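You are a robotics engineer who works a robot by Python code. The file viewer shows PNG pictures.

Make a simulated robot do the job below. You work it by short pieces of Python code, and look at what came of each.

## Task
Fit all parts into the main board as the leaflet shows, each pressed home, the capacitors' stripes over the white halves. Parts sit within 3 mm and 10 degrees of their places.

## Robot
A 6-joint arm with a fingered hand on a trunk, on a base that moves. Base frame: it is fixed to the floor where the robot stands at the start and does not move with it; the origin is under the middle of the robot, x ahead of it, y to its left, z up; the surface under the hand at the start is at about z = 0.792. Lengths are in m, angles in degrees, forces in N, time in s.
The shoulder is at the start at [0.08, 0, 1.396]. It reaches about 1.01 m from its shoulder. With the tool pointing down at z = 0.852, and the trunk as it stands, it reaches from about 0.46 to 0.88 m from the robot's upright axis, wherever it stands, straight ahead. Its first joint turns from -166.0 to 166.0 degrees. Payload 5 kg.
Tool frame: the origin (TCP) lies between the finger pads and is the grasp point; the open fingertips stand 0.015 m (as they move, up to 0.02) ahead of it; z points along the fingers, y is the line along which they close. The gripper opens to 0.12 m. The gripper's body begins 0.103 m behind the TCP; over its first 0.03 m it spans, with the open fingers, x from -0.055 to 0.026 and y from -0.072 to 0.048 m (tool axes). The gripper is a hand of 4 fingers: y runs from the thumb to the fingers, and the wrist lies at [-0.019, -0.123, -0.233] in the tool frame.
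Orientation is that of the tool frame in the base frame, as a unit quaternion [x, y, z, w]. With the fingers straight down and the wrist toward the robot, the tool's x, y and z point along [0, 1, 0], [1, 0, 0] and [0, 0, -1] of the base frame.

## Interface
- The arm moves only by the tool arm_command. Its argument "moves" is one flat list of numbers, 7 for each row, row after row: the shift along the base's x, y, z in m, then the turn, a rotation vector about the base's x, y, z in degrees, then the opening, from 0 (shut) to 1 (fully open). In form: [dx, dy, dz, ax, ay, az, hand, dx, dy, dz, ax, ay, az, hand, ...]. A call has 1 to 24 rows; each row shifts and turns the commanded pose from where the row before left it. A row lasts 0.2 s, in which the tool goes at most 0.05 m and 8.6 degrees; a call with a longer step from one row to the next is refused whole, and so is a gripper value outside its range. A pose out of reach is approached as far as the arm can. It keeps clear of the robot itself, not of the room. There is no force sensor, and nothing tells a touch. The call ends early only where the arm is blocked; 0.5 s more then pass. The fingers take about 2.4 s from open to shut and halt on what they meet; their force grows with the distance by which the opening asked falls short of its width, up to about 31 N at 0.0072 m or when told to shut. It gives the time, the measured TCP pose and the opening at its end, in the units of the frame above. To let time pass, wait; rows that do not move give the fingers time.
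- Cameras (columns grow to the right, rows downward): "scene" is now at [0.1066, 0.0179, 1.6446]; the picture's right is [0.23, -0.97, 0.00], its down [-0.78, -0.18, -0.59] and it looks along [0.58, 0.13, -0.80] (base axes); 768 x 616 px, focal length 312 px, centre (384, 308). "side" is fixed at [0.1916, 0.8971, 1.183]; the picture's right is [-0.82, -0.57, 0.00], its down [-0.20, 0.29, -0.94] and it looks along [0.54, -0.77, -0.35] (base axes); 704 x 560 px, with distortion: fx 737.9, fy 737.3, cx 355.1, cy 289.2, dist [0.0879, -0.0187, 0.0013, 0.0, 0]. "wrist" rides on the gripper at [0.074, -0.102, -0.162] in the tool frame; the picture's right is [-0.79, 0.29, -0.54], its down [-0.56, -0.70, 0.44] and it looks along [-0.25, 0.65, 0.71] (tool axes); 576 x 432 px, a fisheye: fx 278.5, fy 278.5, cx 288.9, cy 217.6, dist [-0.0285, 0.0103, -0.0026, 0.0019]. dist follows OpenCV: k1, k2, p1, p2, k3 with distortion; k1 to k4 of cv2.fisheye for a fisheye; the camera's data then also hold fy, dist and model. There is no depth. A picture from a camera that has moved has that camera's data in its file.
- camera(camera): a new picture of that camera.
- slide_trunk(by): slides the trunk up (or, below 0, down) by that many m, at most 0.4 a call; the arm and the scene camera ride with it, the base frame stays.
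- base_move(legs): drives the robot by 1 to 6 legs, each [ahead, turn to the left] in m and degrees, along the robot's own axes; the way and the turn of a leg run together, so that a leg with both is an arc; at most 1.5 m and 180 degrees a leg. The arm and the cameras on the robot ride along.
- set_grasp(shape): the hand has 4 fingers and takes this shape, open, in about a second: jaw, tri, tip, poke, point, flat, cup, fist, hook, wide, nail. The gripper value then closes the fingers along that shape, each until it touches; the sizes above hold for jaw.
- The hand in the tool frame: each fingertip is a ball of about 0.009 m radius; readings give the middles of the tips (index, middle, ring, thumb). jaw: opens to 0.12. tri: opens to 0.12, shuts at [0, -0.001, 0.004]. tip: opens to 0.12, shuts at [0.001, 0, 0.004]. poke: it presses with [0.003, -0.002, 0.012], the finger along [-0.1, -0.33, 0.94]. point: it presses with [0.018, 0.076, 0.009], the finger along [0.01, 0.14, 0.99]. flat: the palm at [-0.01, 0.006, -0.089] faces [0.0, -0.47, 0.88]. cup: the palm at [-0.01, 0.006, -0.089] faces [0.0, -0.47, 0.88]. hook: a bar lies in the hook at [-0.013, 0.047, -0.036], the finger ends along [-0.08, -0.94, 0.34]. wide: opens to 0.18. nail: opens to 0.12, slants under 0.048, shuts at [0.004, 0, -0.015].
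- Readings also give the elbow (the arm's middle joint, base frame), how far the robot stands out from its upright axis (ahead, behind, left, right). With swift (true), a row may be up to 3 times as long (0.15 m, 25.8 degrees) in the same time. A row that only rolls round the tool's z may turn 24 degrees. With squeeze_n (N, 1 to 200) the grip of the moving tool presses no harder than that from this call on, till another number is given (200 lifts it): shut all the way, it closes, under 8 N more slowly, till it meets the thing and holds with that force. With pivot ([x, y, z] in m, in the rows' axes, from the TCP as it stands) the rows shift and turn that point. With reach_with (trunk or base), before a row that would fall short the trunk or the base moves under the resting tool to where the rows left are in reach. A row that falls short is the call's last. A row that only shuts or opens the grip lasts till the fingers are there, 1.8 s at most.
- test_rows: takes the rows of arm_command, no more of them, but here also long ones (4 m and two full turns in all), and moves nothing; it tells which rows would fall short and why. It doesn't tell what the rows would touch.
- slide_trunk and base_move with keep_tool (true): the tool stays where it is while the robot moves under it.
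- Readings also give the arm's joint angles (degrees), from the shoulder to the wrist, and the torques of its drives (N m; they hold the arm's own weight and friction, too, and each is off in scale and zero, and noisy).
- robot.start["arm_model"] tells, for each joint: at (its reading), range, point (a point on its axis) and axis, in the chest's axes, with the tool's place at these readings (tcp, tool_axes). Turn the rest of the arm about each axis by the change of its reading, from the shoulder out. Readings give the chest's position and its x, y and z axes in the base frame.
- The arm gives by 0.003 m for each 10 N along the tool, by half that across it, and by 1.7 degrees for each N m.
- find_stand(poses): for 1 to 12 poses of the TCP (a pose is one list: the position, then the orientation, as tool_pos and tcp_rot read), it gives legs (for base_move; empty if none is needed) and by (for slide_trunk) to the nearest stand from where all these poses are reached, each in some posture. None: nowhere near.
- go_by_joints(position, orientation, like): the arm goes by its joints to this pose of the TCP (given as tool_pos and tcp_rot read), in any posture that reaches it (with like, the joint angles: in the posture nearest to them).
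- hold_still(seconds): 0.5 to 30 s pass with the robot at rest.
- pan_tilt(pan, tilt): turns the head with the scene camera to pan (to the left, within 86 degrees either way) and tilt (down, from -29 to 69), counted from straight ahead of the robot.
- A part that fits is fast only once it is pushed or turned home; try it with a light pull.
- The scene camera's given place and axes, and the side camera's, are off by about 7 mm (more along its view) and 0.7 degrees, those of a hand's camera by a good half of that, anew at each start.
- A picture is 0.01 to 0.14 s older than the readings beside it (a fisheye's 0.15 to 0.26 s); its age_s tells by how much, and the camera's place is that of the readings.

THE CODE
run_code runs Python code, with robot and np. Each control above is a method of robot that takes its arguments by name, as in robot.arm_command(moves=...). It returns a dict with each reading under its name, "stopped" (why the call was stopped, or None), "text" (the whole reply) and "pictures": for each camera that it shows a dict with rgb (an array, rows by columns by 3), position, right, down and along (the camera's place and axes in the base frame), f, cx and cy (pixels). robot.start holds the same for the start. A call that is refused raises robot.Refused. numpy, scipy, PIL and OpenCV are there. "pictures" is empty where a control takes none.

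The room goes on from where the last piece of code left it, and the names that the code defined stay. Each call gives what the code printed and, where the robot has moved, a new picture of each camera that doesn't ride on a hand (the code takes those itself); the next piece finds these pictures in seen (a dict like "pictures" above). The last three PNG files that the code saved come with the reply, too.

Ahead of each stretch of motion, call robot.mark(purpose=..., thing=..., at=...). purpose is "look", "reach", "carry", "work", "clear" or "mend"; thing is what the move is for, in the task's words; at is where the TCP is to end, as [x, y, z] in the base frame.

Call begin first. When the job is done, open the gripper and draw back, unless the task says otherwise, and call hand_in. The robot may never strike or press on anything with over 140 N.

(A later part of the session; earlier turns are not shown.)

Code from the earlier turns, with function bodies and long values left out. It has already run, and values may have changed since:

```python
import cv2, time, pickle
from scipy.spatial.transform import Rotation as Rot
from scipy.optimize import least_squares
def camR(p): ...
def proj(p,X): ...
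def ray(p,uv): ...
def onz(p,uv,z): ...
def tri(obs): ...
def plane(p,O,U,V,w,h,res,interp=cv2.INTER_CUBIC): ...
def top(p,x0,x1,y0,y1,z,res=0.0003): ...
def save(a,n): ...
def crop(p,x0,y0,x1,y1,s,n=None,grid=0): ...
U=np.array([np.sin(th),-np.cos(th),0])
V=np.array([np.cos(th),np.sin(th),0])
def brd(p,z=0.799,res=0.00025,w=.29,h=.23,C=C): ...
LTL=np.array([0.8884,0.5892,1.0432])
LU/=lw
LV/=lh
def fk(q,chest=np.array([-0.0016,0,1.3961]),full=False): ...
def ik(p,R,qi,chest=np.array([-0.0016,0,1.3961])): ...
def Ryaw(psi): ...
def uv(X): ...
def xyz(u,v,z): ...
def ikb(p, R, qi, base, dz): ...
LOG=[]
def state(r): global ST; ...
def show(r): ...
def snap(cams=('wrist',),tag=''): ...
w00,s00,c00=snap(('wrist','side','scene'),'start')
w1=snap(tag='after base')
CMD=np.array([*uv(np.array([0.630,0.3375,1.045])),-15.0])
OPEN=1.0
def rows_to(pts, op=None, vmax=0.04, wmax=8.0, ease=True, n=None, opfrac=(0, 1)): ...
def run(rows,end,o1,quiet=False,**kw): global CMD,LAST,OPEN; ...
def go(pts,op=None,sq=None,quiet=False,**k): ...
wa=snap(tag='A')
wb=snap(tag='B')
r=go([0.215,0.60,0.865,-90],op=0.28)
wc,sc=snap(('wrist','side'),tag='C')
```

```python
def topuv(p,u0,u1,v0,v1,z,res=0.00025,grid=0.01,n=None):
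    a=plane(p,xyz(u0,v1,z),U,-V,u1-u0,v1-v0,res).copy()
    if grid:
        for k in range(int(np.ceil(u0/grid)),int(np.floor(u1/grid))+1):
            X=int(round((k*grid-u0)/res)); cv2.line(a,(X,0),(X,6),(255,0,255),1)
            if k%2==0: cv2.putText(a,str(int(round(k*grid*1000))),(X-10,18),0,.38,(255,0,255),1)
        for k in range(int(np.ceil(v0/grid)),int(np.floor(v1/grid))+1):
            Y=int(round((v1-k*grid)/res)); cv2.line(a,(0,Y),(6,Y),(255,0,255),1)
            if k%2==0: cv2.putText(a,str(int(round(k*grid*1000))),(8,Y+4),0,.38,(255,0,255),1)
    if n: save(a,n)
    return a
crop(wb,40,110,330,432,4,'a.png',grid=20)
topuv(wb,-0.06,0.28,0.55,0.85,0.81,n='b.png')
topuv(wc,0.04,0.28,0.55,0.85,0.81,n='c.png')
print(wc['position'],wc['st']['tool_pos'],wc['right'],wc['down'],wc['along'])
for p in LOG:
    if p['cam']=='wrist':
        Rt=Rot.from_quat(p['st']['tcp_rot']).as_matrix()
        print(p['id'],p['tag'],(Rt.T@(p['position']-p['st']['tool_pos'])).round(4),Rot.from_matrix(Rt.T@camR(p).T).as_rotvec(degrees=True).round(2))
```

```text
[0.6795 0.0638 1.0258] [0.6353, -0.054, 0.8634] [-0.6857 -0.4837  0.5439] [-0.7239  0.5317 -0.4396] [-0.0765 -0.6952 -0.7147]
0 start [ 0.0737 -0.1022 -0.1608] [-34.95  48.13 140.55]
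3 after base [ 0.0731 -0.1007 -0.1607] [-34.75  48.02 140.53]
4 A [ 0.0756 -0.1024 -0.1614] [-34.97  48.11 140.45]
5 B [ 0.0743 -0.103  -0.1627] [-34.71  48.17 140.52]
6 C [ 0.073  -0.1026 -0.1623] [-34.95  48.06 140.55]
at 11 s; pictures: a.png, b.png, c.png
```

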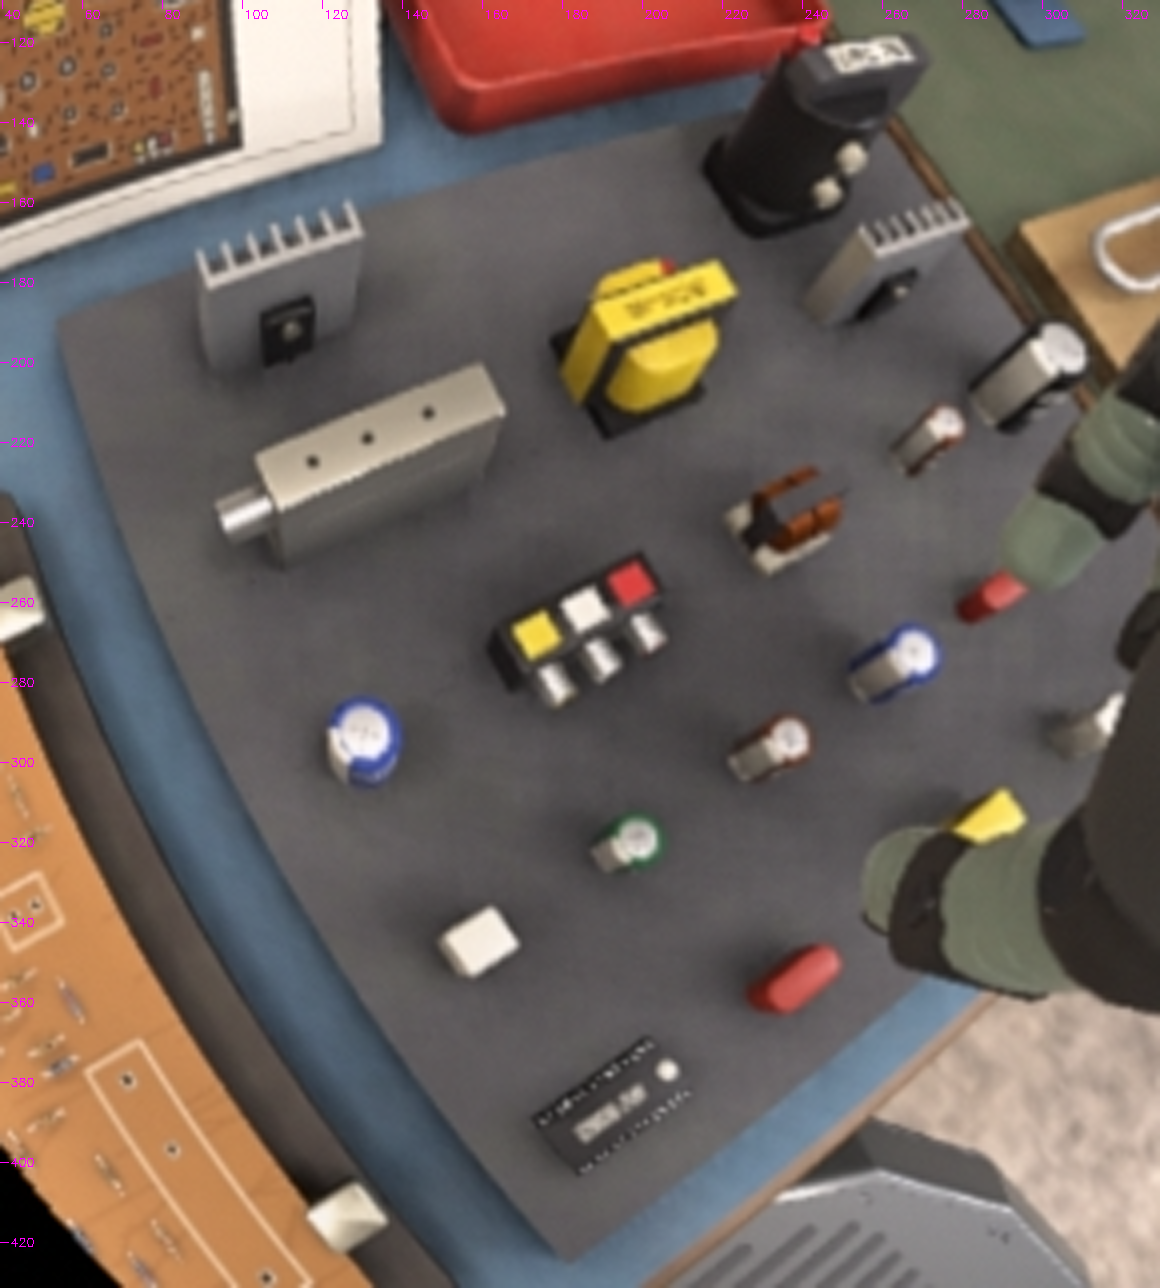

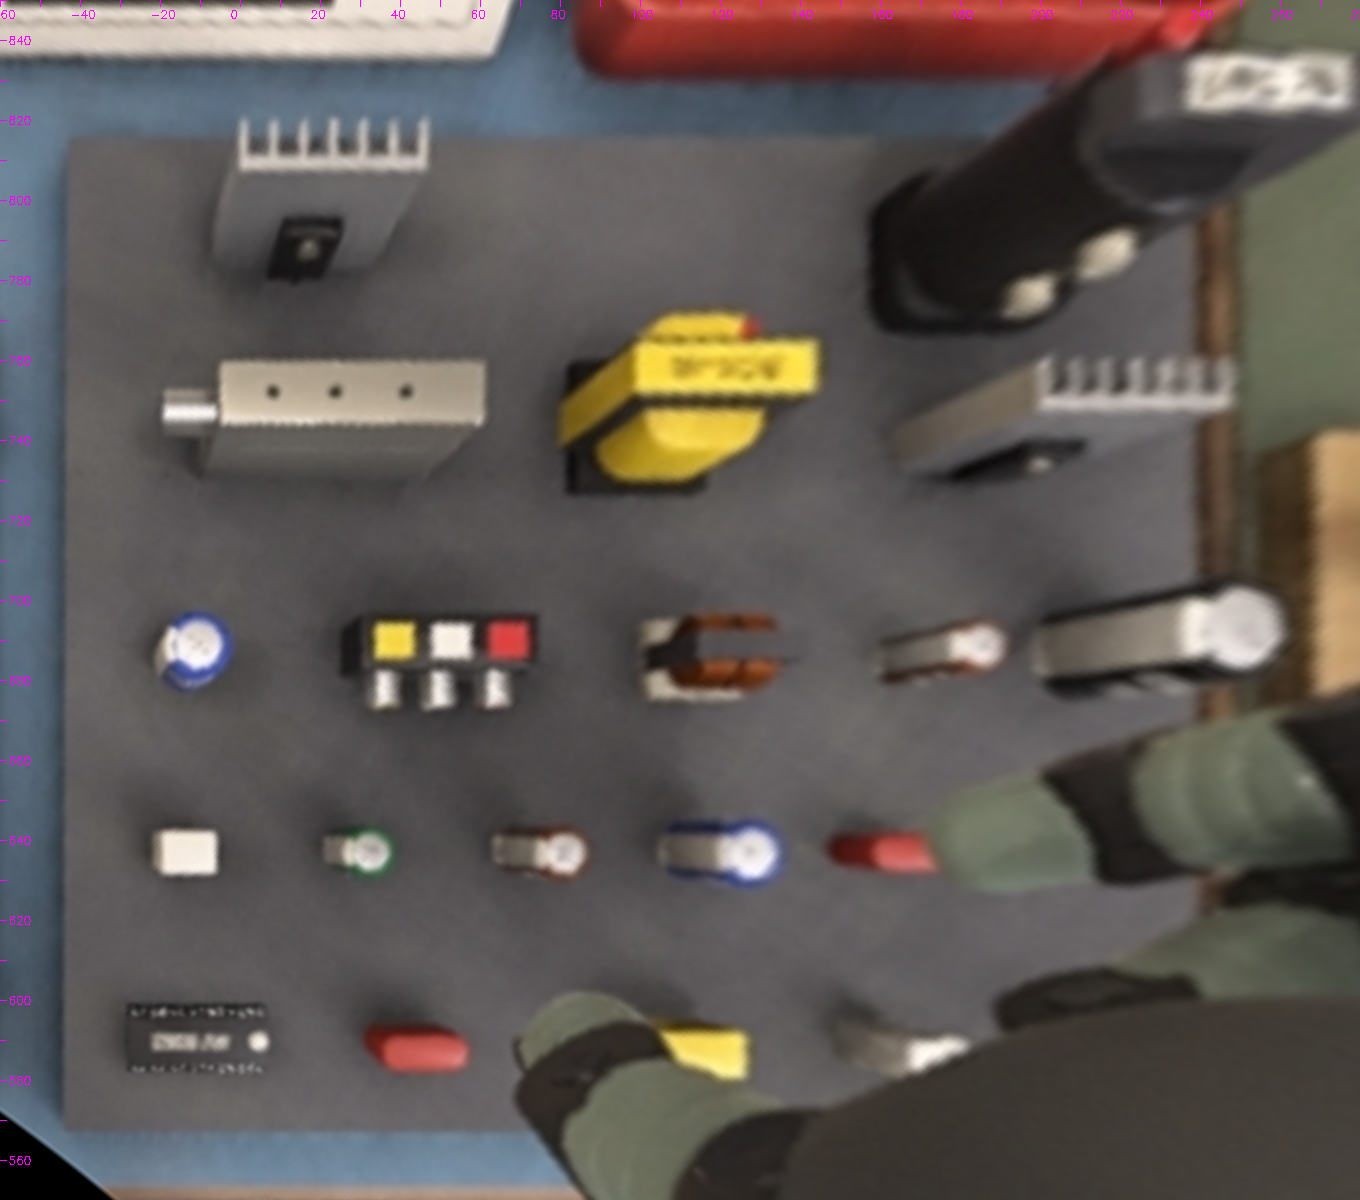

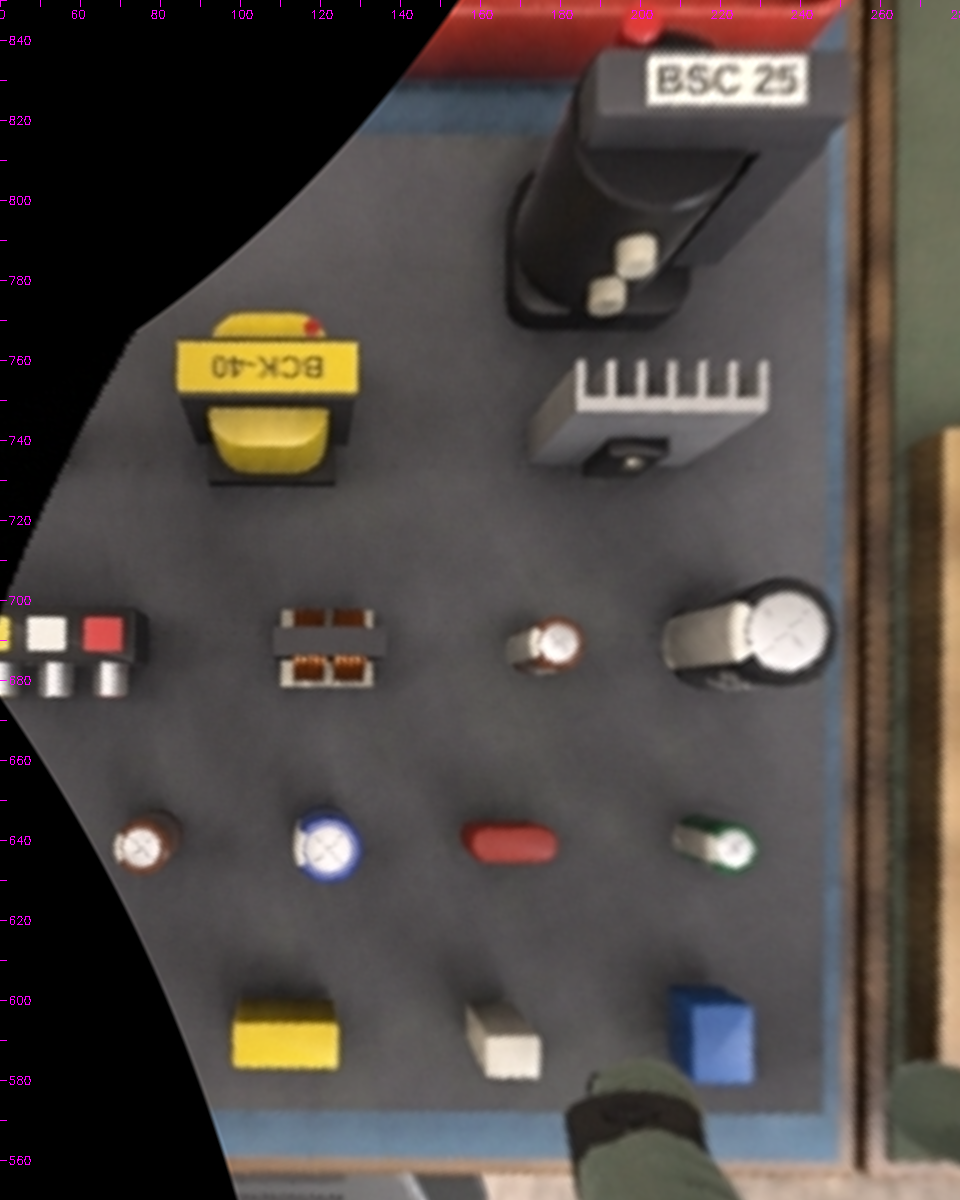

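```python
for p,c in [(w00,[*uv(np.array([0.630,0.3375,1.045])),-15.0]),(w1,[*uv(np.array([0.630,0.3375,1.045])),-15.0])]: p['st']['cmd']=np.array(c)
HEt0=np.array([0.074,-0.1022,-0.1617]); HEr0=Rot.from_rotvec([-34.87,48.10,140.52],degrees=True).as_matrix()
HEt=HEt0.copy(); HEr=HEr0.copy()
def toolcmd(c): return xyz(*c[:3]),Ryaw(c[3])
def setcam(p,pos,Rc):
    q=dict(p); q['position']=pos; q['right'],q['down'],q['along']=Rc.T; return q
def wcam(p,tp,tR,t=None,R=None):
    t=HEt if t is None else t; R=HEr if R is None else R
    q=setcam(p,tp+tR@t,tR@R); q['tp']=tp; q['tR']=tR; return q
def gray(a): return (a[...,2].astype(np.float32)*0.6+a[...,1].astype(np.float32)*0.4)
def match(ref,img,pts,hw=28,sr=24,thr=0.7):
    out={}
    for i,(x,y) in enumerate(pts):
        if x-hw-sr<0 or y-hw-sr<0 or x+hw+sr>=ref.shape[1] or y+hw+sr>=ref.shape[0]: continue
        T=ref[y-hw:y+hw+1,x-hw:x+hw+1]; I=img[y-hw-sr:y+hw+sr+1,x-hw-sr:x+hw+sr+1]
        m=cv2.matchTemplate(I,T,cv2.TM_CCOEFF_NORMED); _,mx,_,(a,b)=cv2.minMaxLoc(m)
        if mx<thr or a in(0,2*sr) or b in(0,2*sr): continue
        da=(m[b,a-1]-m[b,a+1])/(2*(m[b,a-1]-2*m[b,a]+m[b,a+1])); db=(m[b-1,a]-m[b+1,a])/(2*(m[b-1,a]-2*m[b,a]+m[b+1,a]))
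        out[i]=(x+a+da-sr,y+b+db-sr,mx)
    return out
BU0,BU1,BV0,BV1,RES=-0.35,-0.055,0.56,0.795,0.00025
def btop(p,z): return topuv(p,BU0,BU1,BV0,BV1,z,RES,grid=0)
def bpt(x,y,z): return xyz(BU0+x*RES,BV1-y*RES,z)
zb=0.795
ref=btop(wa,zb); save(ref,'a.png'); save(btop(w00,zb),'b.png'); save(btop(s00,zb),'c.png')
```

```text
at 11 s; pictures: a.png, b.png, c.png
```

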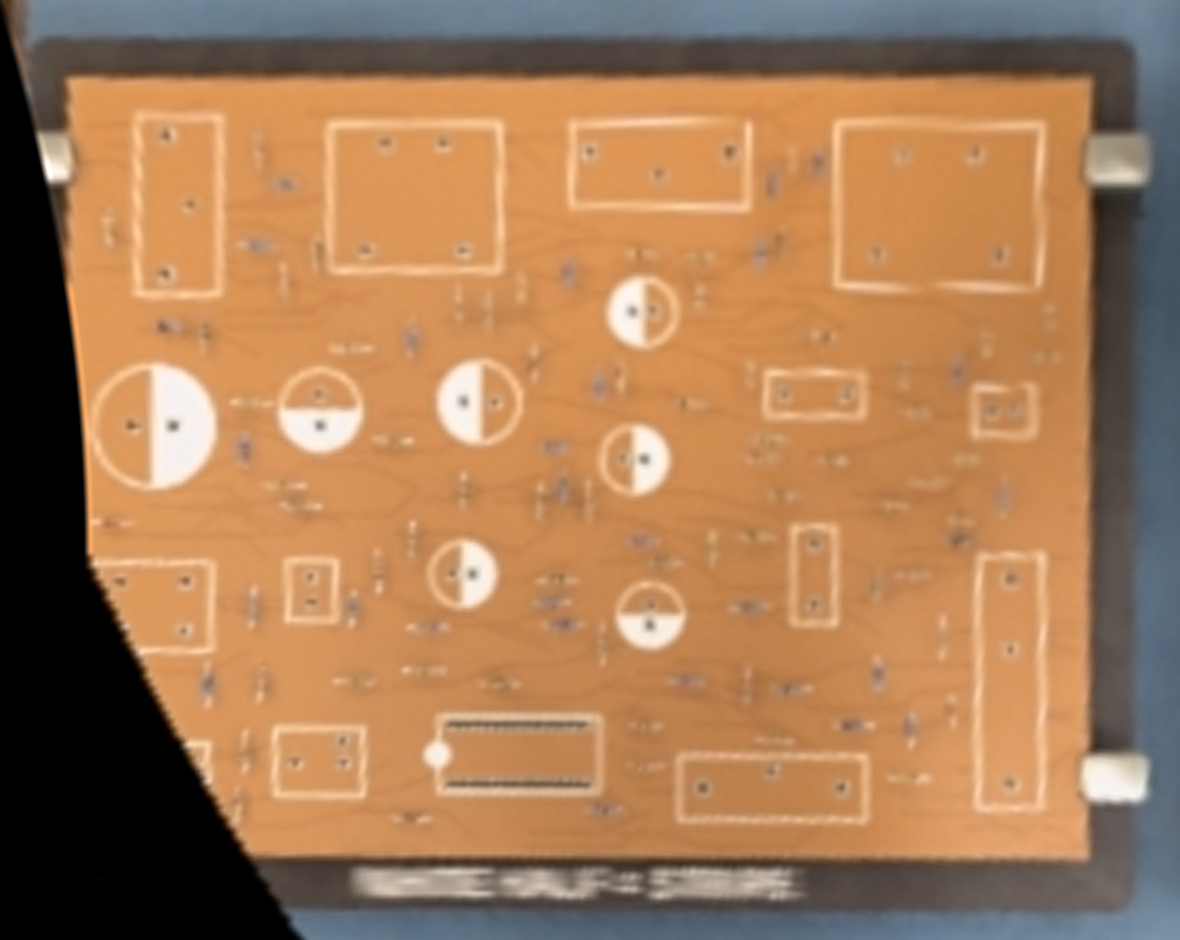

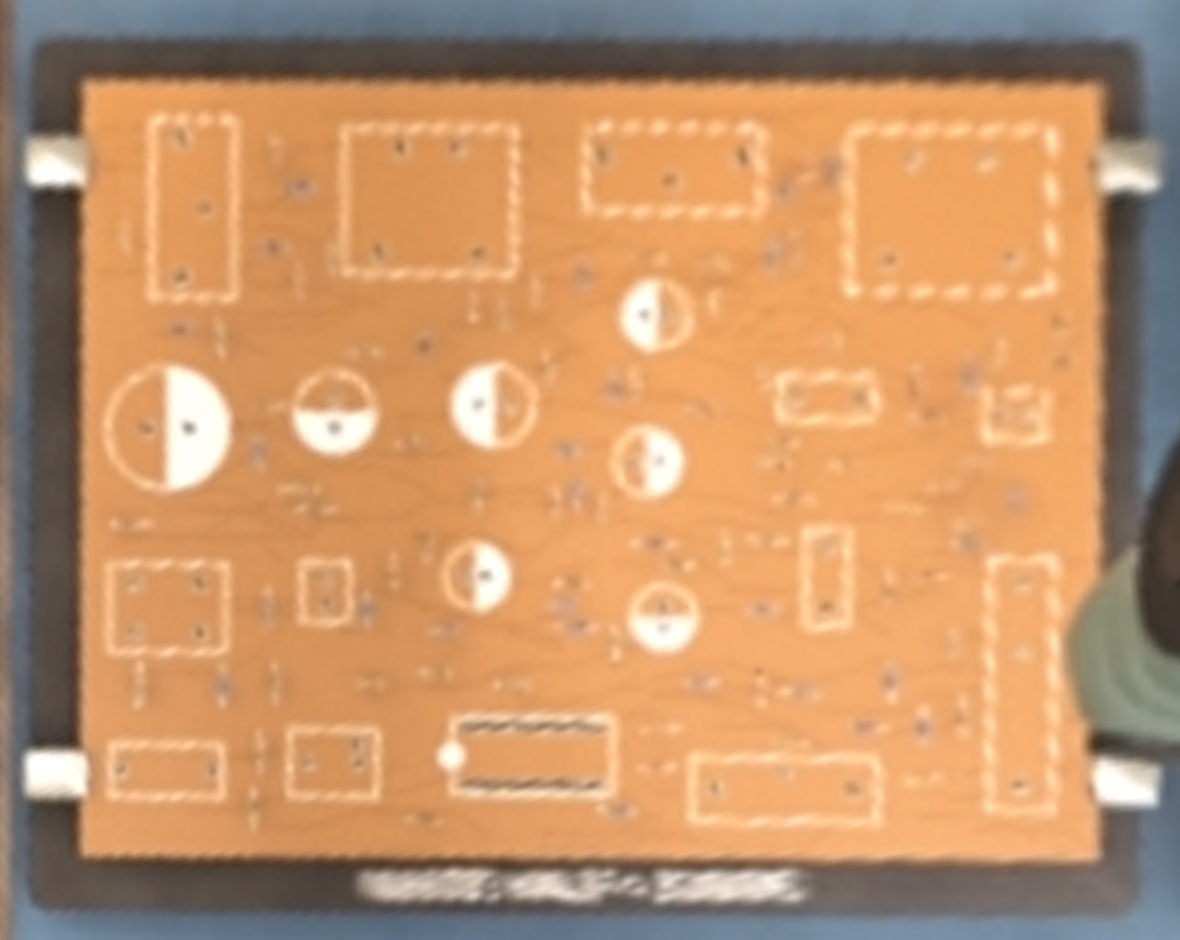

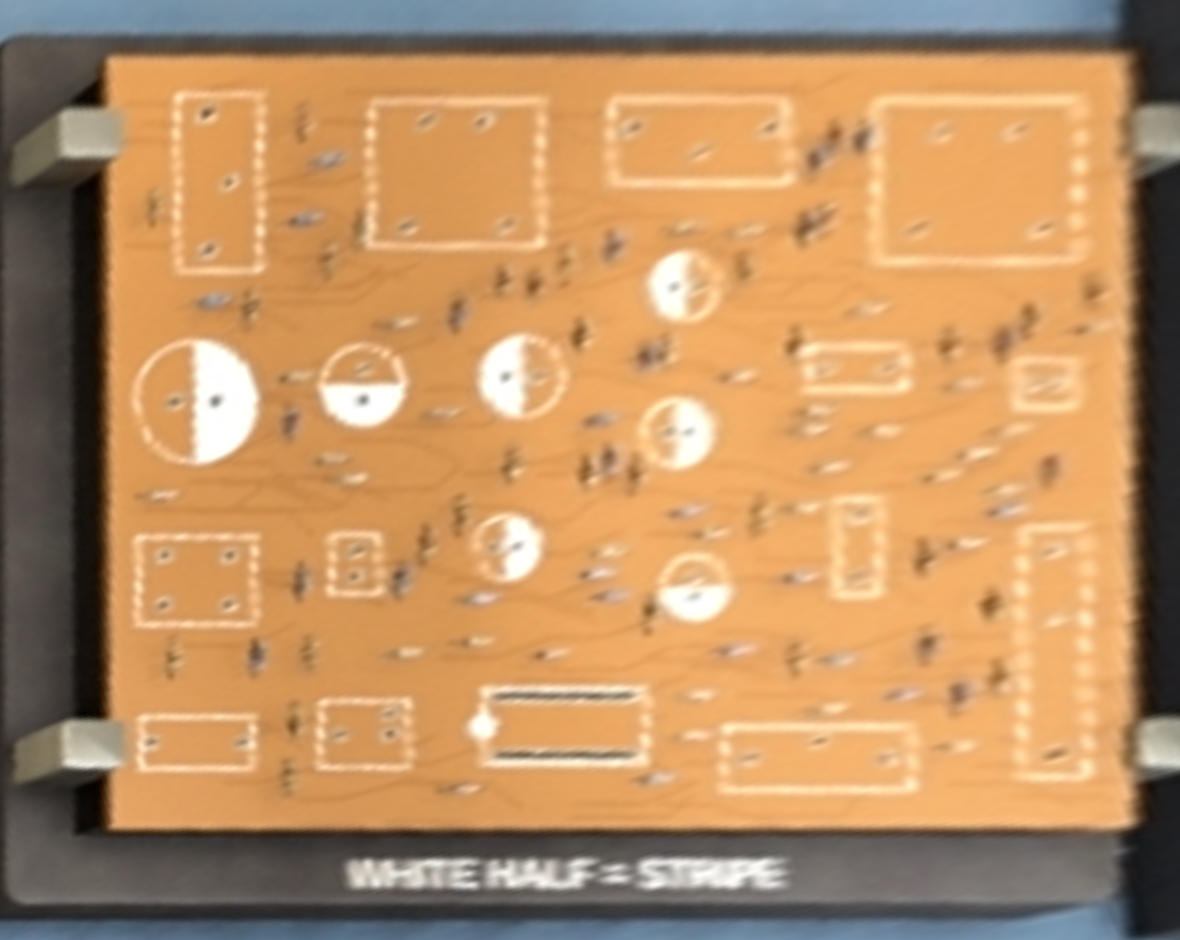

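```python
RECT0={'hs1':(137,222,116,295),'tr':(329,501,123,271),'hs2':(572,749,122,208),'fb':(837,1042,123,288),'red1':(767,864,371,417),'red2':(792,836,525,625),'white2':(974,1035,385,437),'white1':(287,337,560,621),'choke':(93,213,561,651),'yellow':(96,208,743,797),'relay':(275,364,728,796),'ic':(439,601,716,793),'av':(680,867,756,821),'tuner':(978,1044,554,808)}
CIRC0={'big':(154,426,61,0),'blue1':(321,410,41,90),'blue2':(480,402,41,180),'brown1':(643,312,35,180),'brown2':(634,459,35,0),'green1':(462,574,34,0),'green2':(650,615,34,90)}
def p2uv(x,y): return BU0+x*RES,BV1-y*RES
RECT={k:np.array([*p2uv((a+b)/2,(c+d)/2),(b-a)*RES,(d-c)*RES]) for k,(a,b,c,d) in RECT0.items()}
CIRC={k:np.array([*p2uv(x,y),r*RES,a]) for k,(x,y,r,a) in CIRC0.items()}
BYAW=0.0; BZ=zb; BC=np.array([-0.205,0.678])
def b2w(a,b,z=None,yaw=None):
    y=np.radians(BYAW if yaw is None else yaw); d=np.stack([np.asarray(a)-BC[0],np.asarray(b)-BC[1]],-1)
    u=BC[0]+d[...,0]*np.cos(y)-d[...,1]*np.sin(y); v=BC[1]+d[...,0]*np.sin(y)+d[...,1]*np.cos(y)
    return u[...,None]*U+v[...,None]*V+np.array([0,0,1.])*(BZ if z is None else z)
def btop(p):
    a,b=np.meshgrid(BU0+np.arange(1180)*RES,BV1-np.arange(940)*RES)
    q=proj(p,b2w(a,b)).astype(np.float32)
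    return cv2.remap(p['rgb'],q[...,0],q[...,1],cv2.INTER_CUBIC)
def feats():
    F={}
    for k,(u,v,w,h) in RECT.items():
        for i,(sx,sy) in enumerate([(-1,1),(1,1),(1,-1),(-1,-1)]): F[(k,i)]=(u+sx*w/2,v+sy*h/2)
    for k,(u,v,r,a) in CIRC.items(): F[(k,0)]=(u,v)
    return F
def synth():
    s=4; im=np.zeros((940*s,1180*s),np.uint8)
    def P_(u,v): return (int(round(((u-BU0)/RES+.5)*s-.5)),int(round(((BV1-v)/RES+.5)*s-.5)))
    for k,(u,v,w,h) in RECT.items(): cv2.rectangle(im,P_(u-w/2,v+h/2),P_(u+w/2,v-h/2),255,12)
    for k,(u,v,r,a) in CIRC.items():
        R_=int(round(r/RES*s)); cv2.circle(im,P_(u,v),R_,255,12); cv2.ellipse(im,P_(u,v),(R_,R_),a,-90,90,255,-1)
    u,v,w,h=RECT['ic']; cv2.circle(im,P_(u-w/2-0.0005,v),int(0.0035/RES*s),255,-1)
    return cv2.GaussianBlur(cv2.resize(im,None,fx=1/s,fy=1/s,interpolation=cv2.INTER_AREA).astype(np.float32),(0,0),2.0)
def board_obs(p,sr=16,thr=0.6,skip=()):
    T=synth(); I=btop(p); G=I[...,2].astype(np.float32); F=feats(); ob={}
    pad=120; T=np.pad(T,pad); G=np.pad(G,pad,mode='edge')
    for k,(u,v) in F.items():
        if k[0] in skip: continue
        xf,yf=(u-BU0)/RES,(BV1-v)/RES; x,y=int(round(xf)),int(round(yf))
        hw=int(CIRC[k[0]][2]/RES+8) if k[0] in CIRC else 22
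        m=match(T,G,[(x+pad,y+pad)],hw,sr,thr)
        if 0 in m:
            a,b,c=m[0]; a+=xf-x-pad; b+=yf-y-pad
            ob[k]=proj(p,b2w(*p2uv(a,b)))
    return ob
def pnp(p,X,uvs,prior=(0.02,0.05)):
    Rc=camR(p).T
    def cam(x): return setcam(p,p['position']+x[:3],Rot.from_rotvec(x[3:]).as_matrix()@Rc)
    def f(x): return np.r_[((proj(cam(x),X)-uvs)/0.25).ravel(),x[:3]/prior[0],x[3:]/prior[1]]
    s=least_squares(f,np.zeros(6),loss='soft_l1',x_scale=[.001]*3+[.003]*3)
    q=cam(s.x); return q,np.linalg.norm(proj(q,X)-uvs,axis=1)
def board_track(p,sr0=16,skip=(),thr=0.6):
    q=p
    for sr in (sr0,6):
        ob=board_obs(q,sr,thr,skip); F=feats()
        if len(ob)<4: return q,{}
        X=np.array([b2w(*F[k]) for k in ob]); q,e=pnp(q,X,np.array(list(ob.values())))
    return q,{k:v for (k,v),ee in zip(ob.items(),e) if ee<1.0}
sidei=setcam(s00,s00['position']-xyz(0.009,0.006,0),camR(s00).T)
OB={}
for p in (w00,w1,wa,wb,sidei):
    q,ob=board_track(p,20); OB[p['id']]=ob; F=feats()
    e=np.array([proj(q,b2w(*F[k]))-v for k,v in ob.items()]); print(p['id'],len(ob),e.std(0).round(2))
topuv(wa,-0.06,0.14,0.58,0.85,0.81,n='a.png')
crop(s00,255,228,515,378,5,'b.png',grid=10)
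```

```text
0 61 [0.21 0.22]
3 63 [0.24 0.22]
4 58 [0.23 0.27]
numpy/_core/_methods.py:222: RuntimeWarning: Degrees of freedom <= 0 for slice
  ret = _var(a, axis=axis, dtype=dtype, out=out, ddof=ddof,
numpy/_core/_methods.py:180: RuntimeWarning: invalid value encountered in divide
  arrmean = um.true_divide(arrmean, div, out=arrmean,
numpy/_core/_methods.py:214: RuntimeWarning: invalid value encountered in scalar divide
  ret = ret.dtype.type(ret / rcount)
5 0 nan
1 62 [0.33 0.21]
at 11 s; pictures: a.png, b.png
```

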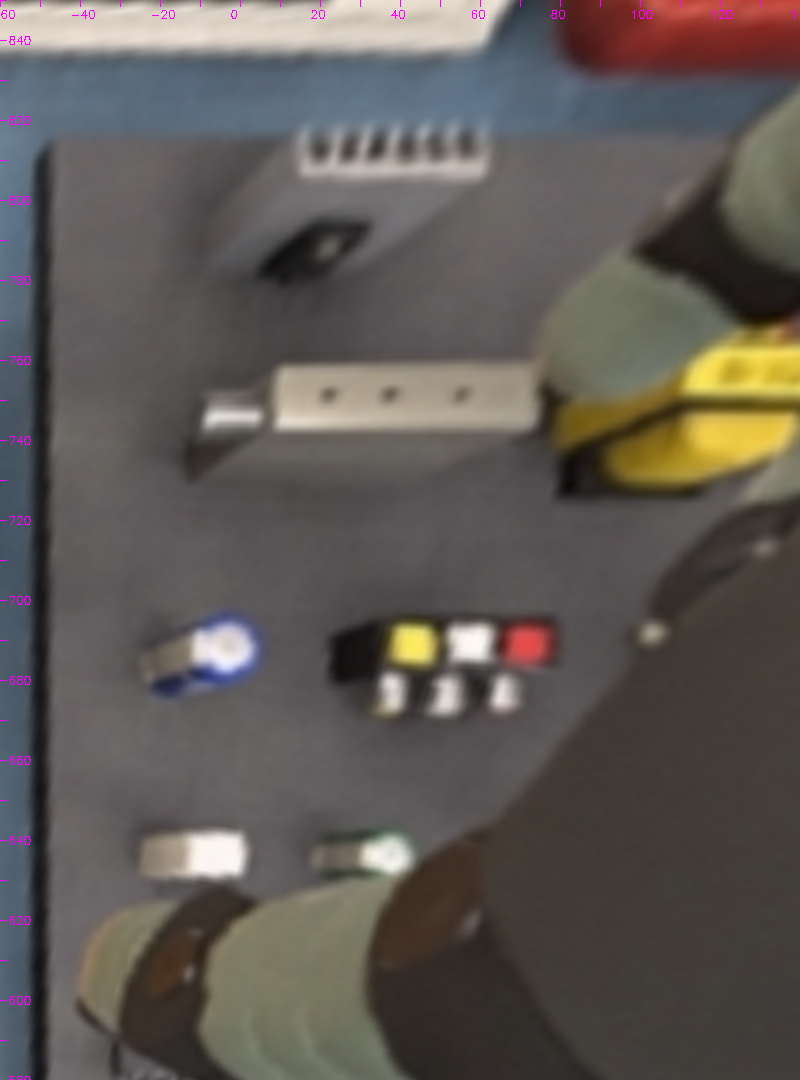

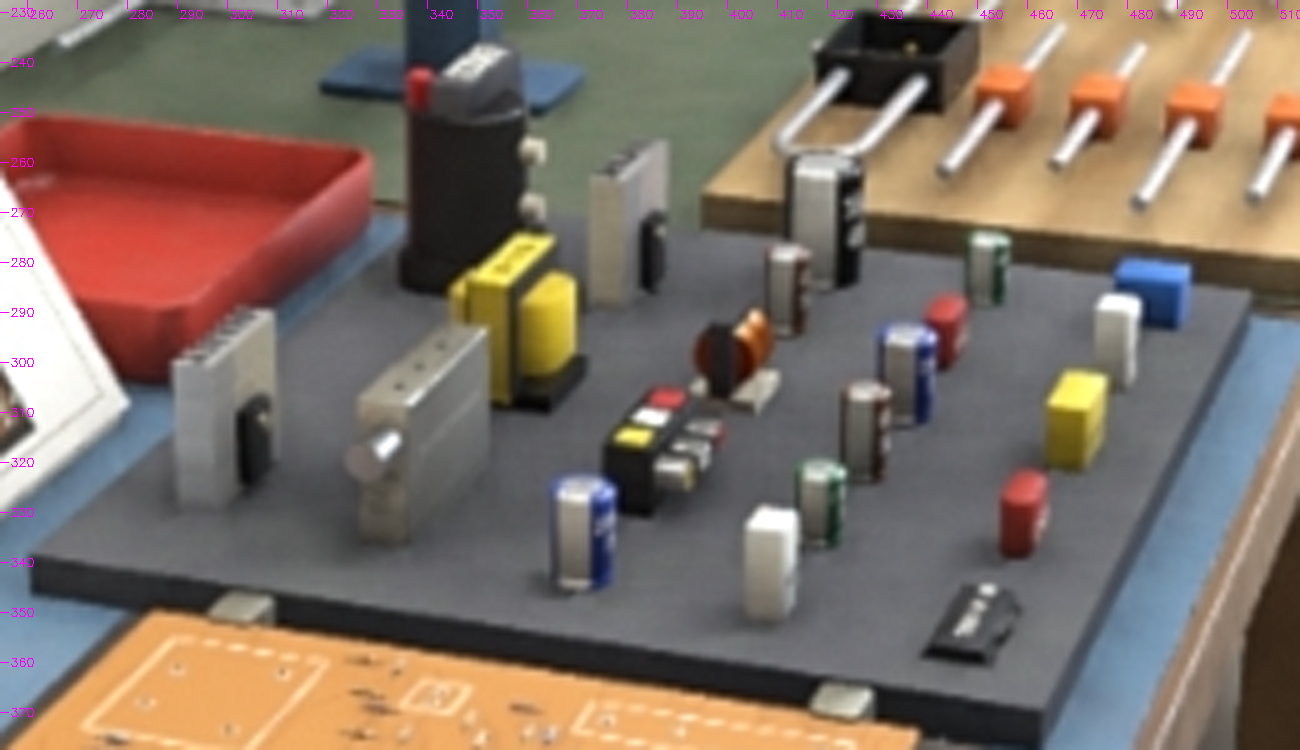

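```python
def from_top(p,u0,v1,z,xy,res=0.00025): return proj(p,xyz(u0+xy[0]*res,v1-xy[1]*res,z))
def from_crop(x0,y0,s,xy): return np.array([x0+(xy[0]+.5)/s-.5,y0+(xy[1]+.5)/s-.5])
MT={}
def addm(p,fn,d):
    for k,xy in d.items(): MT.setdefault(k,{})[p['id']]=fn(xy)
addm(wb,lambda xy:from_top(wb,-.06,.85,.81,xy),dict(th0=(273,391),th1=(335,391),th2=(406,391),avy=(394,640),avw=(452,640),avr=(509,640),blueA=(199,646),greenA=(371,851),brownA=(566,853),blueB=(752,851),brownB=(984,644),big=(1245,627),whiteA=(189,852),icdot=(259,1041),trdot=(751,327),trBL=(636,342),trBR=(819,340),trFR=(818,391),trFL=(635,394),hsAl=(242,169),hsAr=(428,168),hsBl=(1041,409),hsBr=(1233,407),matFL=(68,138),matNL=(65,1130),fbl=(1268,82)))
addm(wc,lambda xy:from_top(wc,.04,.85,.81,xy),dict(avw=(47,634),avr=(103,634),brownA=(141,847),blueB=(327,847),brownB=(560,640),big=(786,630),greenB=(734,848),trdot=(313,327),trBL=(178,342),trBR=(358,342),trFR=(358,393),trFL=(178,392),hsBl=(577,411),hsBr=(768,411),fbl=(727,79),matNR=(823,1112)))
addm(wa,lambda xy:from_top(wa,-.06,.85,.81,xy),dict(th0=(330,395),th1=(391,395),th2=(462,395),avy=(412,644),avw=(471,643),avr=(528,643),blueA=(230,647),greenA=(392,854),whiteA=(219,853),hsAl=(301,177),hsAr=(488,176),matFL=(52,139)))
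addm(s00,lambda xy:from_crop(255,228,5,xy),dict(th0=(401,386),th1=(422,366),th2=(443,345),avy=(634,436),avw=(652,416),avr=(667,398),blueA=(584,485),greenA=(821,466),brownA=(865,388),blueB=(908,329),brownB=(788,249),big=(826,160),greenB=(989,237),whiteA=(773,514),icdot=(988,590),trFL=(510,272),trBL=(470,268),trBR=(521,233),trFR=(556,235),matFL=(30,555),matNL=(1043,712),matNR=(1251,291),fbl=(473,62)))
def board_obs(p,sr=16,thr=0.6,skip=()):
    T=synth(); I=btop(p).astype(np.float32); G=I[...,2]; F=feats(); ob={}
    good=((I[...,0]>130)&(I[...,0]>=I[...,1]-3)).astype(np.float32)
    pad=120; T=np.pad(T,pad); G=np.pad(G,pad,mode='edge'); good=np.pad(good,pad)
    for k,(u,v) in F.items():
        if k[0] in skip: continue
        xf,yf=(u-BU0)/RES,(BV1-v)/RES; x,y=int(round(xf)),int(round(yf))
        hw=int(CIRC[k[0]][2]/RES+8) if k[0] in CIRC else 22
        if good[y+pad-hw:y+pad+hw,x+pad-hw:x+pad+hw].mean()<0.88: continue
        m=match(T,G,[(x+pad,y+pad)],hw,sr,thr)
        if 0 in m:
            a,b,c=m[0]; a+=xf-x-pad; b+=yf-y-pad
            if np.isfinite(a+b): ob[k]=proj(p,b2w(*p2uv(a,b)))
    return ob
q,OB[wb['id']]=board_track(wb,20); print(len(OB[wb['id']]))
CAMS={p['id']:p for p in (w00,w1,wa,wb,wc)}
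SIDE=s00; MP={}
def toolprior(p):
    tp,tR=toolcmd(p['st']['cmd'])
    return tp,tR
def BA(verbose=True,sp=0.0007,sr=0.0015):
    global HEt,HEr,BYAW,BZ,SIDE,MP
    ids=list(CAMS); mk=list(MT); rk=list(RECT); ck=list(CIRC)
    for k in mk:
        if k not in MP: MP[k]=tri([((CAMS.get(i) or SIDE),o) for i,o in MT[k].items()])[0]
    x0=np.r_[np.zeros(6),np.zeros(6),BYAW,BZ,np.zeros(6*len(ids)),np.concatenate([RECT[k] for k in rk]),np.concatenate([CIRC[k][:2] for k in ck]),np.concatenate([MP[k] for k in mk])]
    Rs=camR(s00).T; pri={i:toolprior(CAMS[i]) for i in ids}
    sgn=np.array([(-1,1),(1,1),(1,-1),(-1,-1)])
    fkeys=[(k,i) for k in rk for i in range(4)]+[(k,0) for k in ck]; fi={k:i for i,k in enumerate(fkeys)}
    OI={i:(np.array([fi[k] for k in ob],int),np.array(list(ob.values())).reshape(-1,2)) for i,ob in OB.items()}
    MI={}
    for j,k in enumerate(mk):
        for i,o in MT[k].items(): MI.setdefault(i,[]).append((j,*o))
    MI={i:np.array(v) for i,v in MI.items()}
    def unpack(x):
        t=HEt0+x[:3]; R=Rot.from_rotvec(x[3:6]).as_matrix()@HEr0
        cams={s00['id']:setcam(s00,s00['position']+x[6:9],Rot.from_rotvec(x[9:12]).as_matrix()@Rs)}
        o=14; D=x[o:o+6*len(ids)].reshape(-1,6); o+=D.size
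        for i,d in zip(ids,D): cams[i]=wcam(CAMS[i],pri[i][0]+d[:3],Rot.from_rotvec(d[3:]).as_matrix()@pri[i][1],t,R)
        Rc=x[o:o+4*len(rk)].reshape(-1,4); o+=Rc.size; Cc=x[o:o+2*len(ck)].reshape(-1,2); o+=Cc.size
        M=x[o:].reshape(-1,3)
        return t,R,cams,D,Rc,Cc,M
    def f(x,parts=False):
        t,R,cams,D,Rc,Cc,M=unpack(x)
        ab=np.r_[(Rc[:,None,:2]+sgn[None]*Rc[:,None,2:]/2).reshape(-1,2),Cc]
        X=b2w(ab[:,0],ab[:,1],x[13],x[12]); res=[]; info={}
        for i,(ix,o) in OI.items():
            if len(ix): e=proj(cams[i],X[ix])-o; res.append(e.ravel()/0.25); info[('b',i)]=e
        for i,a in MI.items():
            e=proj(cams[i],M[a[:,0].astype(int)])-a[:,1:]; res.append(e.ravel()/0.3); info[('m',i)]=e
        res+= [x[:3]/0.003,x[3:6]/0.006,x[6:9]/0.007,x[9:12]/0.012,(D[:,:3]/sp).ravel(),(D[:,3:]/sr).ravel()]
        return info if parts else np.concatenate(res)
    sc=np.full(len(x0),0.001); sc[12]=0.1
    s=least_squares(f,x0,loss='soft_l1',f_scale=2,x_scale=sc,max_nfev=25)
    t,R,cams,D,Rc,Cc,M=unpack(s.x); HEt,HEr=t,R; BYAW,BZ=s.x[12:14]; SIDE=cams[s00['id']]
    for k,v in zip(rk,Rc): RECT[k]=v.copy()
    for k,v in zip(ck,Cc): CIRC[k][:2]=v
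    for k,v in zip(mk,M): MP[k]=v.copy()
    cov=np.linalg.pinv(s.jac.T@s.jac); sd=np.sqrt(np.diag(cov))
    if verbose:
        print('HE dt mm',(s.x[:3]*1e3).round(2),(sd[:3]*1e3).round(2),'dr',np.degrees(s.x[3:6]).round(2),'side',(s.x[6:9]*1e3).round(1),np.degrees(s.x[9:12]).round(2),'yaw,z',BYAW.round(3),BZ.round(4),sd[13].round(4))
        info=f(s.x,True)
        for i,d in zip(ids,D): print(i,CAMS[i]['tag'],'dev mm',(uv(d[:3])*1e3).round(2),'deg',np.degrees(uv(d[3:])).round(2),'rms',[np.sqrt((info[(c,i)]**2).mean()).round(2) for c in 'bm' if (c,i) in info])
        print('side rms',[np.sqrt((info[(c,s00['id'])]**2).mean()).round(2) for c in 'bm'])
    return cams
t0=time.time(); CC=BA(); print(time.time()-t0)
for k,v in MP.items(): print(k,(uv(v)*1000).round(1))
for k,v in RECT.items(): print(k,(v*1000).round(1))
for k,v in CIRC.items(): print(k,(v[:3]*1000).round(1))
```

```text
0
HE dt mm [-0.07  5.22  0.49] [1.51 1.53 2.78] dr [ 0.02  0.31 -0.2 ] side [-0.8 -0.2  2.7] [ 0.23 -0.12  0.  ] yaw,z -0.023 0.8016 0.0031
0 start dev mm [0.32 0.19 0.23] deg [-0.   -0.03 -0.02] rms [np.float64(0.08)]
3 after base dev mm [-0.36 -0.11  0.03] deg [ 0.01 -0.01 -0.02] rms [np.float64(0.1)]
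4 A dev mm [-0.16 -0.32 -0.55] deg [ 0.    0.   -0.06] rms [np.float64(0.11), np.float64(0.11)]
5 B dev mm [ 0.38  0.88 -0.15] deg [0.02 0.02 0.05] rms [np.float64(0.2)]
6 C dev mm [-0.16 -0.52  0.4 ] deg [0.03 0.02 0.04] rms [np.float64(0.11)]
side rms [np.float64(0.11), np.float64(0.33)]
1.0614068508148193
th0 [  8.  746.6 831.6]
th1 [ 21.9 746.4 832. ]
th2 [ 38.1 746.5 832. ]
avy [ 41.9 693.6 811.4]
avw [ 55.9 693.4 811.9]
avr [ 69.9 693.5 811.9]
blueA [ -7.  691.1 817.7]
greenA [ 35.9 641.4 812.7]
brownA [ 80.8 641.4 817.8]
blueB [125.6 641.6 818.2]
brownB [182.1 691.8 817.2]
big [229.7 693.3 830.1]
whiteA [ -9.5 641.3 818. ]
icdot [ 11.5 591.1 796.1]
trdot [121.6 764.8 824.3]
trBL [ 90.7 757.8 832.3]
trBR [131.8 758.1 831.5]
trFR [131.7 746.6 831.7]
trFL [ 90.8 746.3 832.4]
hsAl [7.000e-01 7.967e+02 8.327e+02]
hsAr [ 42.2 795.8 834.4]
hsBl [180.9 742.1 833.2]
hsBr [223.7 742.2 833.6]
matFL [-38.6 831.9 790.6]
matNL [-39.2 566.1 790.6]
fbl [201.8 798.1 858.9]
greenB [227.  640.9 811.9]
matNR [261.4 566.5 791.7]
hs1 [-302.9  745.9   20.3   43.7]
tr [-244.6  747.9   41.7   35.8]
hs2 [-184.6  755.8   42.9   20.5]
fb [-116.6  746.    49.3   39.7]
red1 [-146.6  699.7   23.3   10.5]
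red2 [-146.5  655.5   10.1   23.5]
white2 [-100.4  695.7   13.8   12. ]
white1 [-269.7  651.4   11.8   14.5]
choke [-308.7  647.3   28.7   21.6]
yellow [-308.7  607.2   27.1   12.7]
relay [-267.7  609.2   21.5   16.4]
ic [-218.7  611.3   39.    18.3]
av [-156.5  603.2   45.4   15.5]
tuner [-98.5 629.4  15.5  61.6]
big [-308.9  691.6   15.2]
blue1 [-267.7  695.8   10.2]
blue2 [-228.4  697.6   10.2]
brown1 [-188.4  719.8    8.8]
brown2 [-190.9  683.6    8.8]
green1 [-232.8  655.4    8.5]
green2 [-186.5  645.6    8.5]
at 11 s; pictures: none, as the robot has not moved
```

```python
def overlay(p,curves,box,s,cols=None,n=None):
    x0,y0,x1,y1=box; a=cv2.resize(p['rgb'][y0:y1,x0:x1],None,fx=s,fy=s,interpolation=cv2.INTER_CUBIC).copy()
    for i,c in enumerate(curves):
        q=(proj(p,np.array(c))-[x0,y0]+.5)*s-.5
        cv2.polylines(a,[np.round(q*16).astype(np.int32)],False,cols[i] if cols else (255,0,255),1,cv2.LINE_AA,4)
    if n: save(a,n)
    return a
def ball(p,c,r=0.009):
    d=c-p['position']; d/=np.linalg.norm(d); a=np.cross(d,[0,0,1.]); a/=np.linalg.norm(a); b=np.cross(d,a)
    t=np.linspace(0,2*np.pi,40)[:,None]; return c+r*(np.cos(t)*a+np.sin(t)*b)
def sidecam(p): return setcam(p,SIDE['position'],camR(SIDE).T)
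def tips(c): return [c['tp']+c['tR']@np.array(t) for t in c['st']['fingertips']]
def around(p,X,hw,hh=None):
    c=proj(p,X); hh=hh or hw; H,W_=p['rgb'].shape[:2]
    x0=int(np.clip(c[0]-hw,0,W_-2*hw)); y0=int(np.clip(c[1]-hh,0,H-2*hh)); return (x0,y0,x0+2*hw,y0+2*hh)
c=CC[w00['id']]; S_=sidecam(s00)
a=overlay(S_,[ball(S_,t) for t in tips(c)],(235,120,405,200),7)
c=CC[wc['id']]; S_=sidecam(sc)
b=overlay(S_,[ball(S_,t) for t in tips(c)],(395,200,565,280),7)
save(np.vstack([a,b]),'a.png')
ims=[]
for w in (w1,wb,wc):
    c=CC[w['id']]; T=tips(c)
    ims.append(np.vstack([overlay(c,[ball(c,T[i])],around(c,T[i],28),7) for i in (0,3)]))
save(np.hstack(ims),'b.png')
```

```text
at 11 s; pictures: a.png, b.png
```

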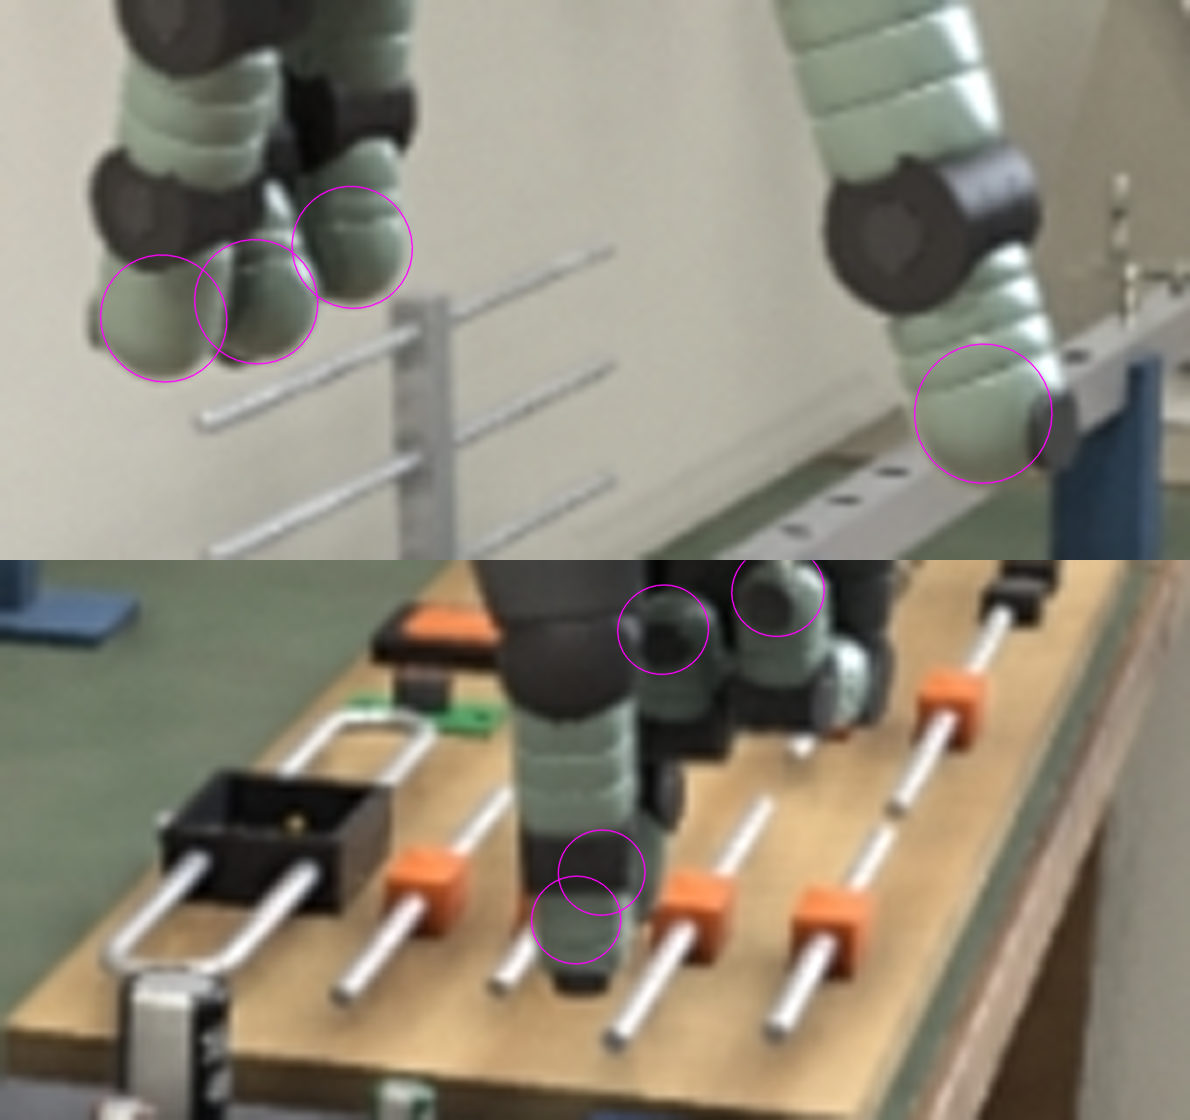

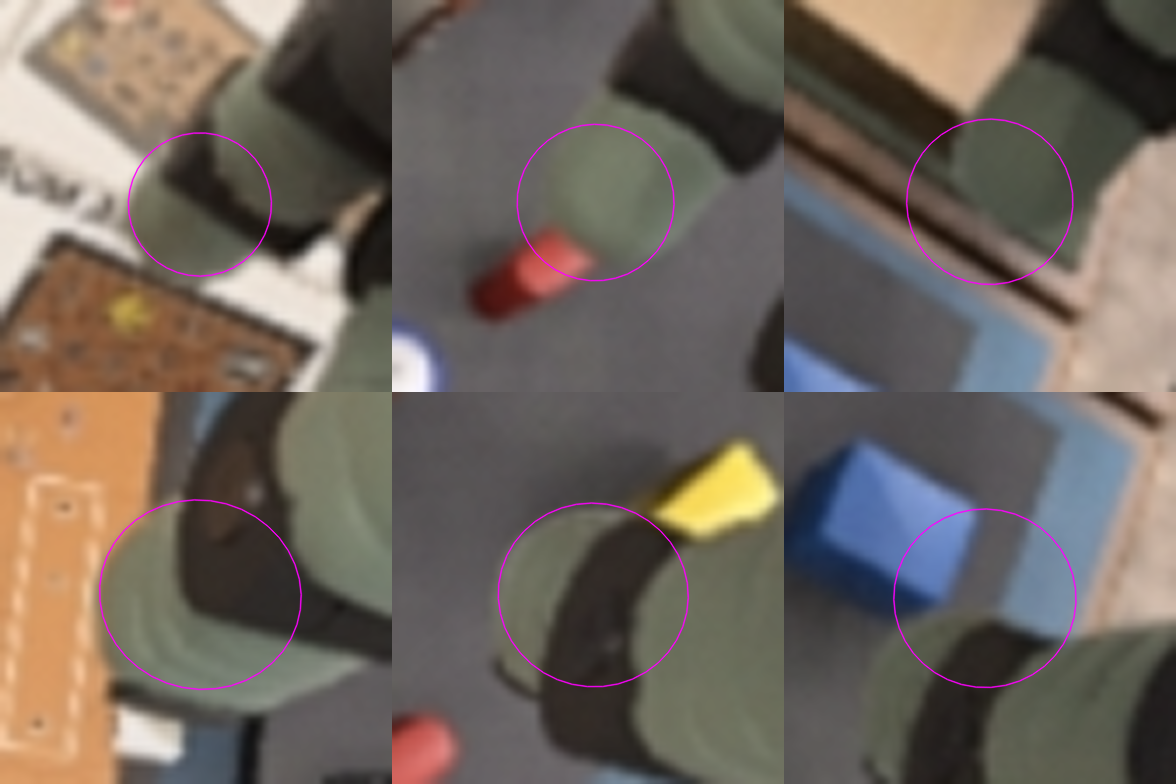

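```python
r=robot.camera(camera='wrist'); print(r['text'],r['taken'])
wc2,sc2=snap(('wrist','side'),'C2')
c=dict(CC[wc['id']]); c['rgb']=wc2['rgb']; T=tips(c)
a=overlay(c,[ball(c,T[i]) for i in (0,3)],(230,230,330,350),7)
g0=wc['rgb'][200:400,60:240].mean(2).astype(np.float32); g1=wc2['rgb'][200:400,60:240].mean(2).astype(np.float32)
print(cv2.phaseCorrelate(g0,g1,cv2.createHanningWindow(g0.shape[::-1],cv2.CV_32F)), wc2['position']-wc['position'])
save(a,'a.png')
topuv(c,0.09,0.27,0.56,0.72,0.807,res=0.00015,n='b.png')
```

```text
taken 
((0.014480818946708496, -0.013690239290326645), 0.9669348898993598) [0. 0. 0.]
at 11 s; pictures: a.png, b.png
```

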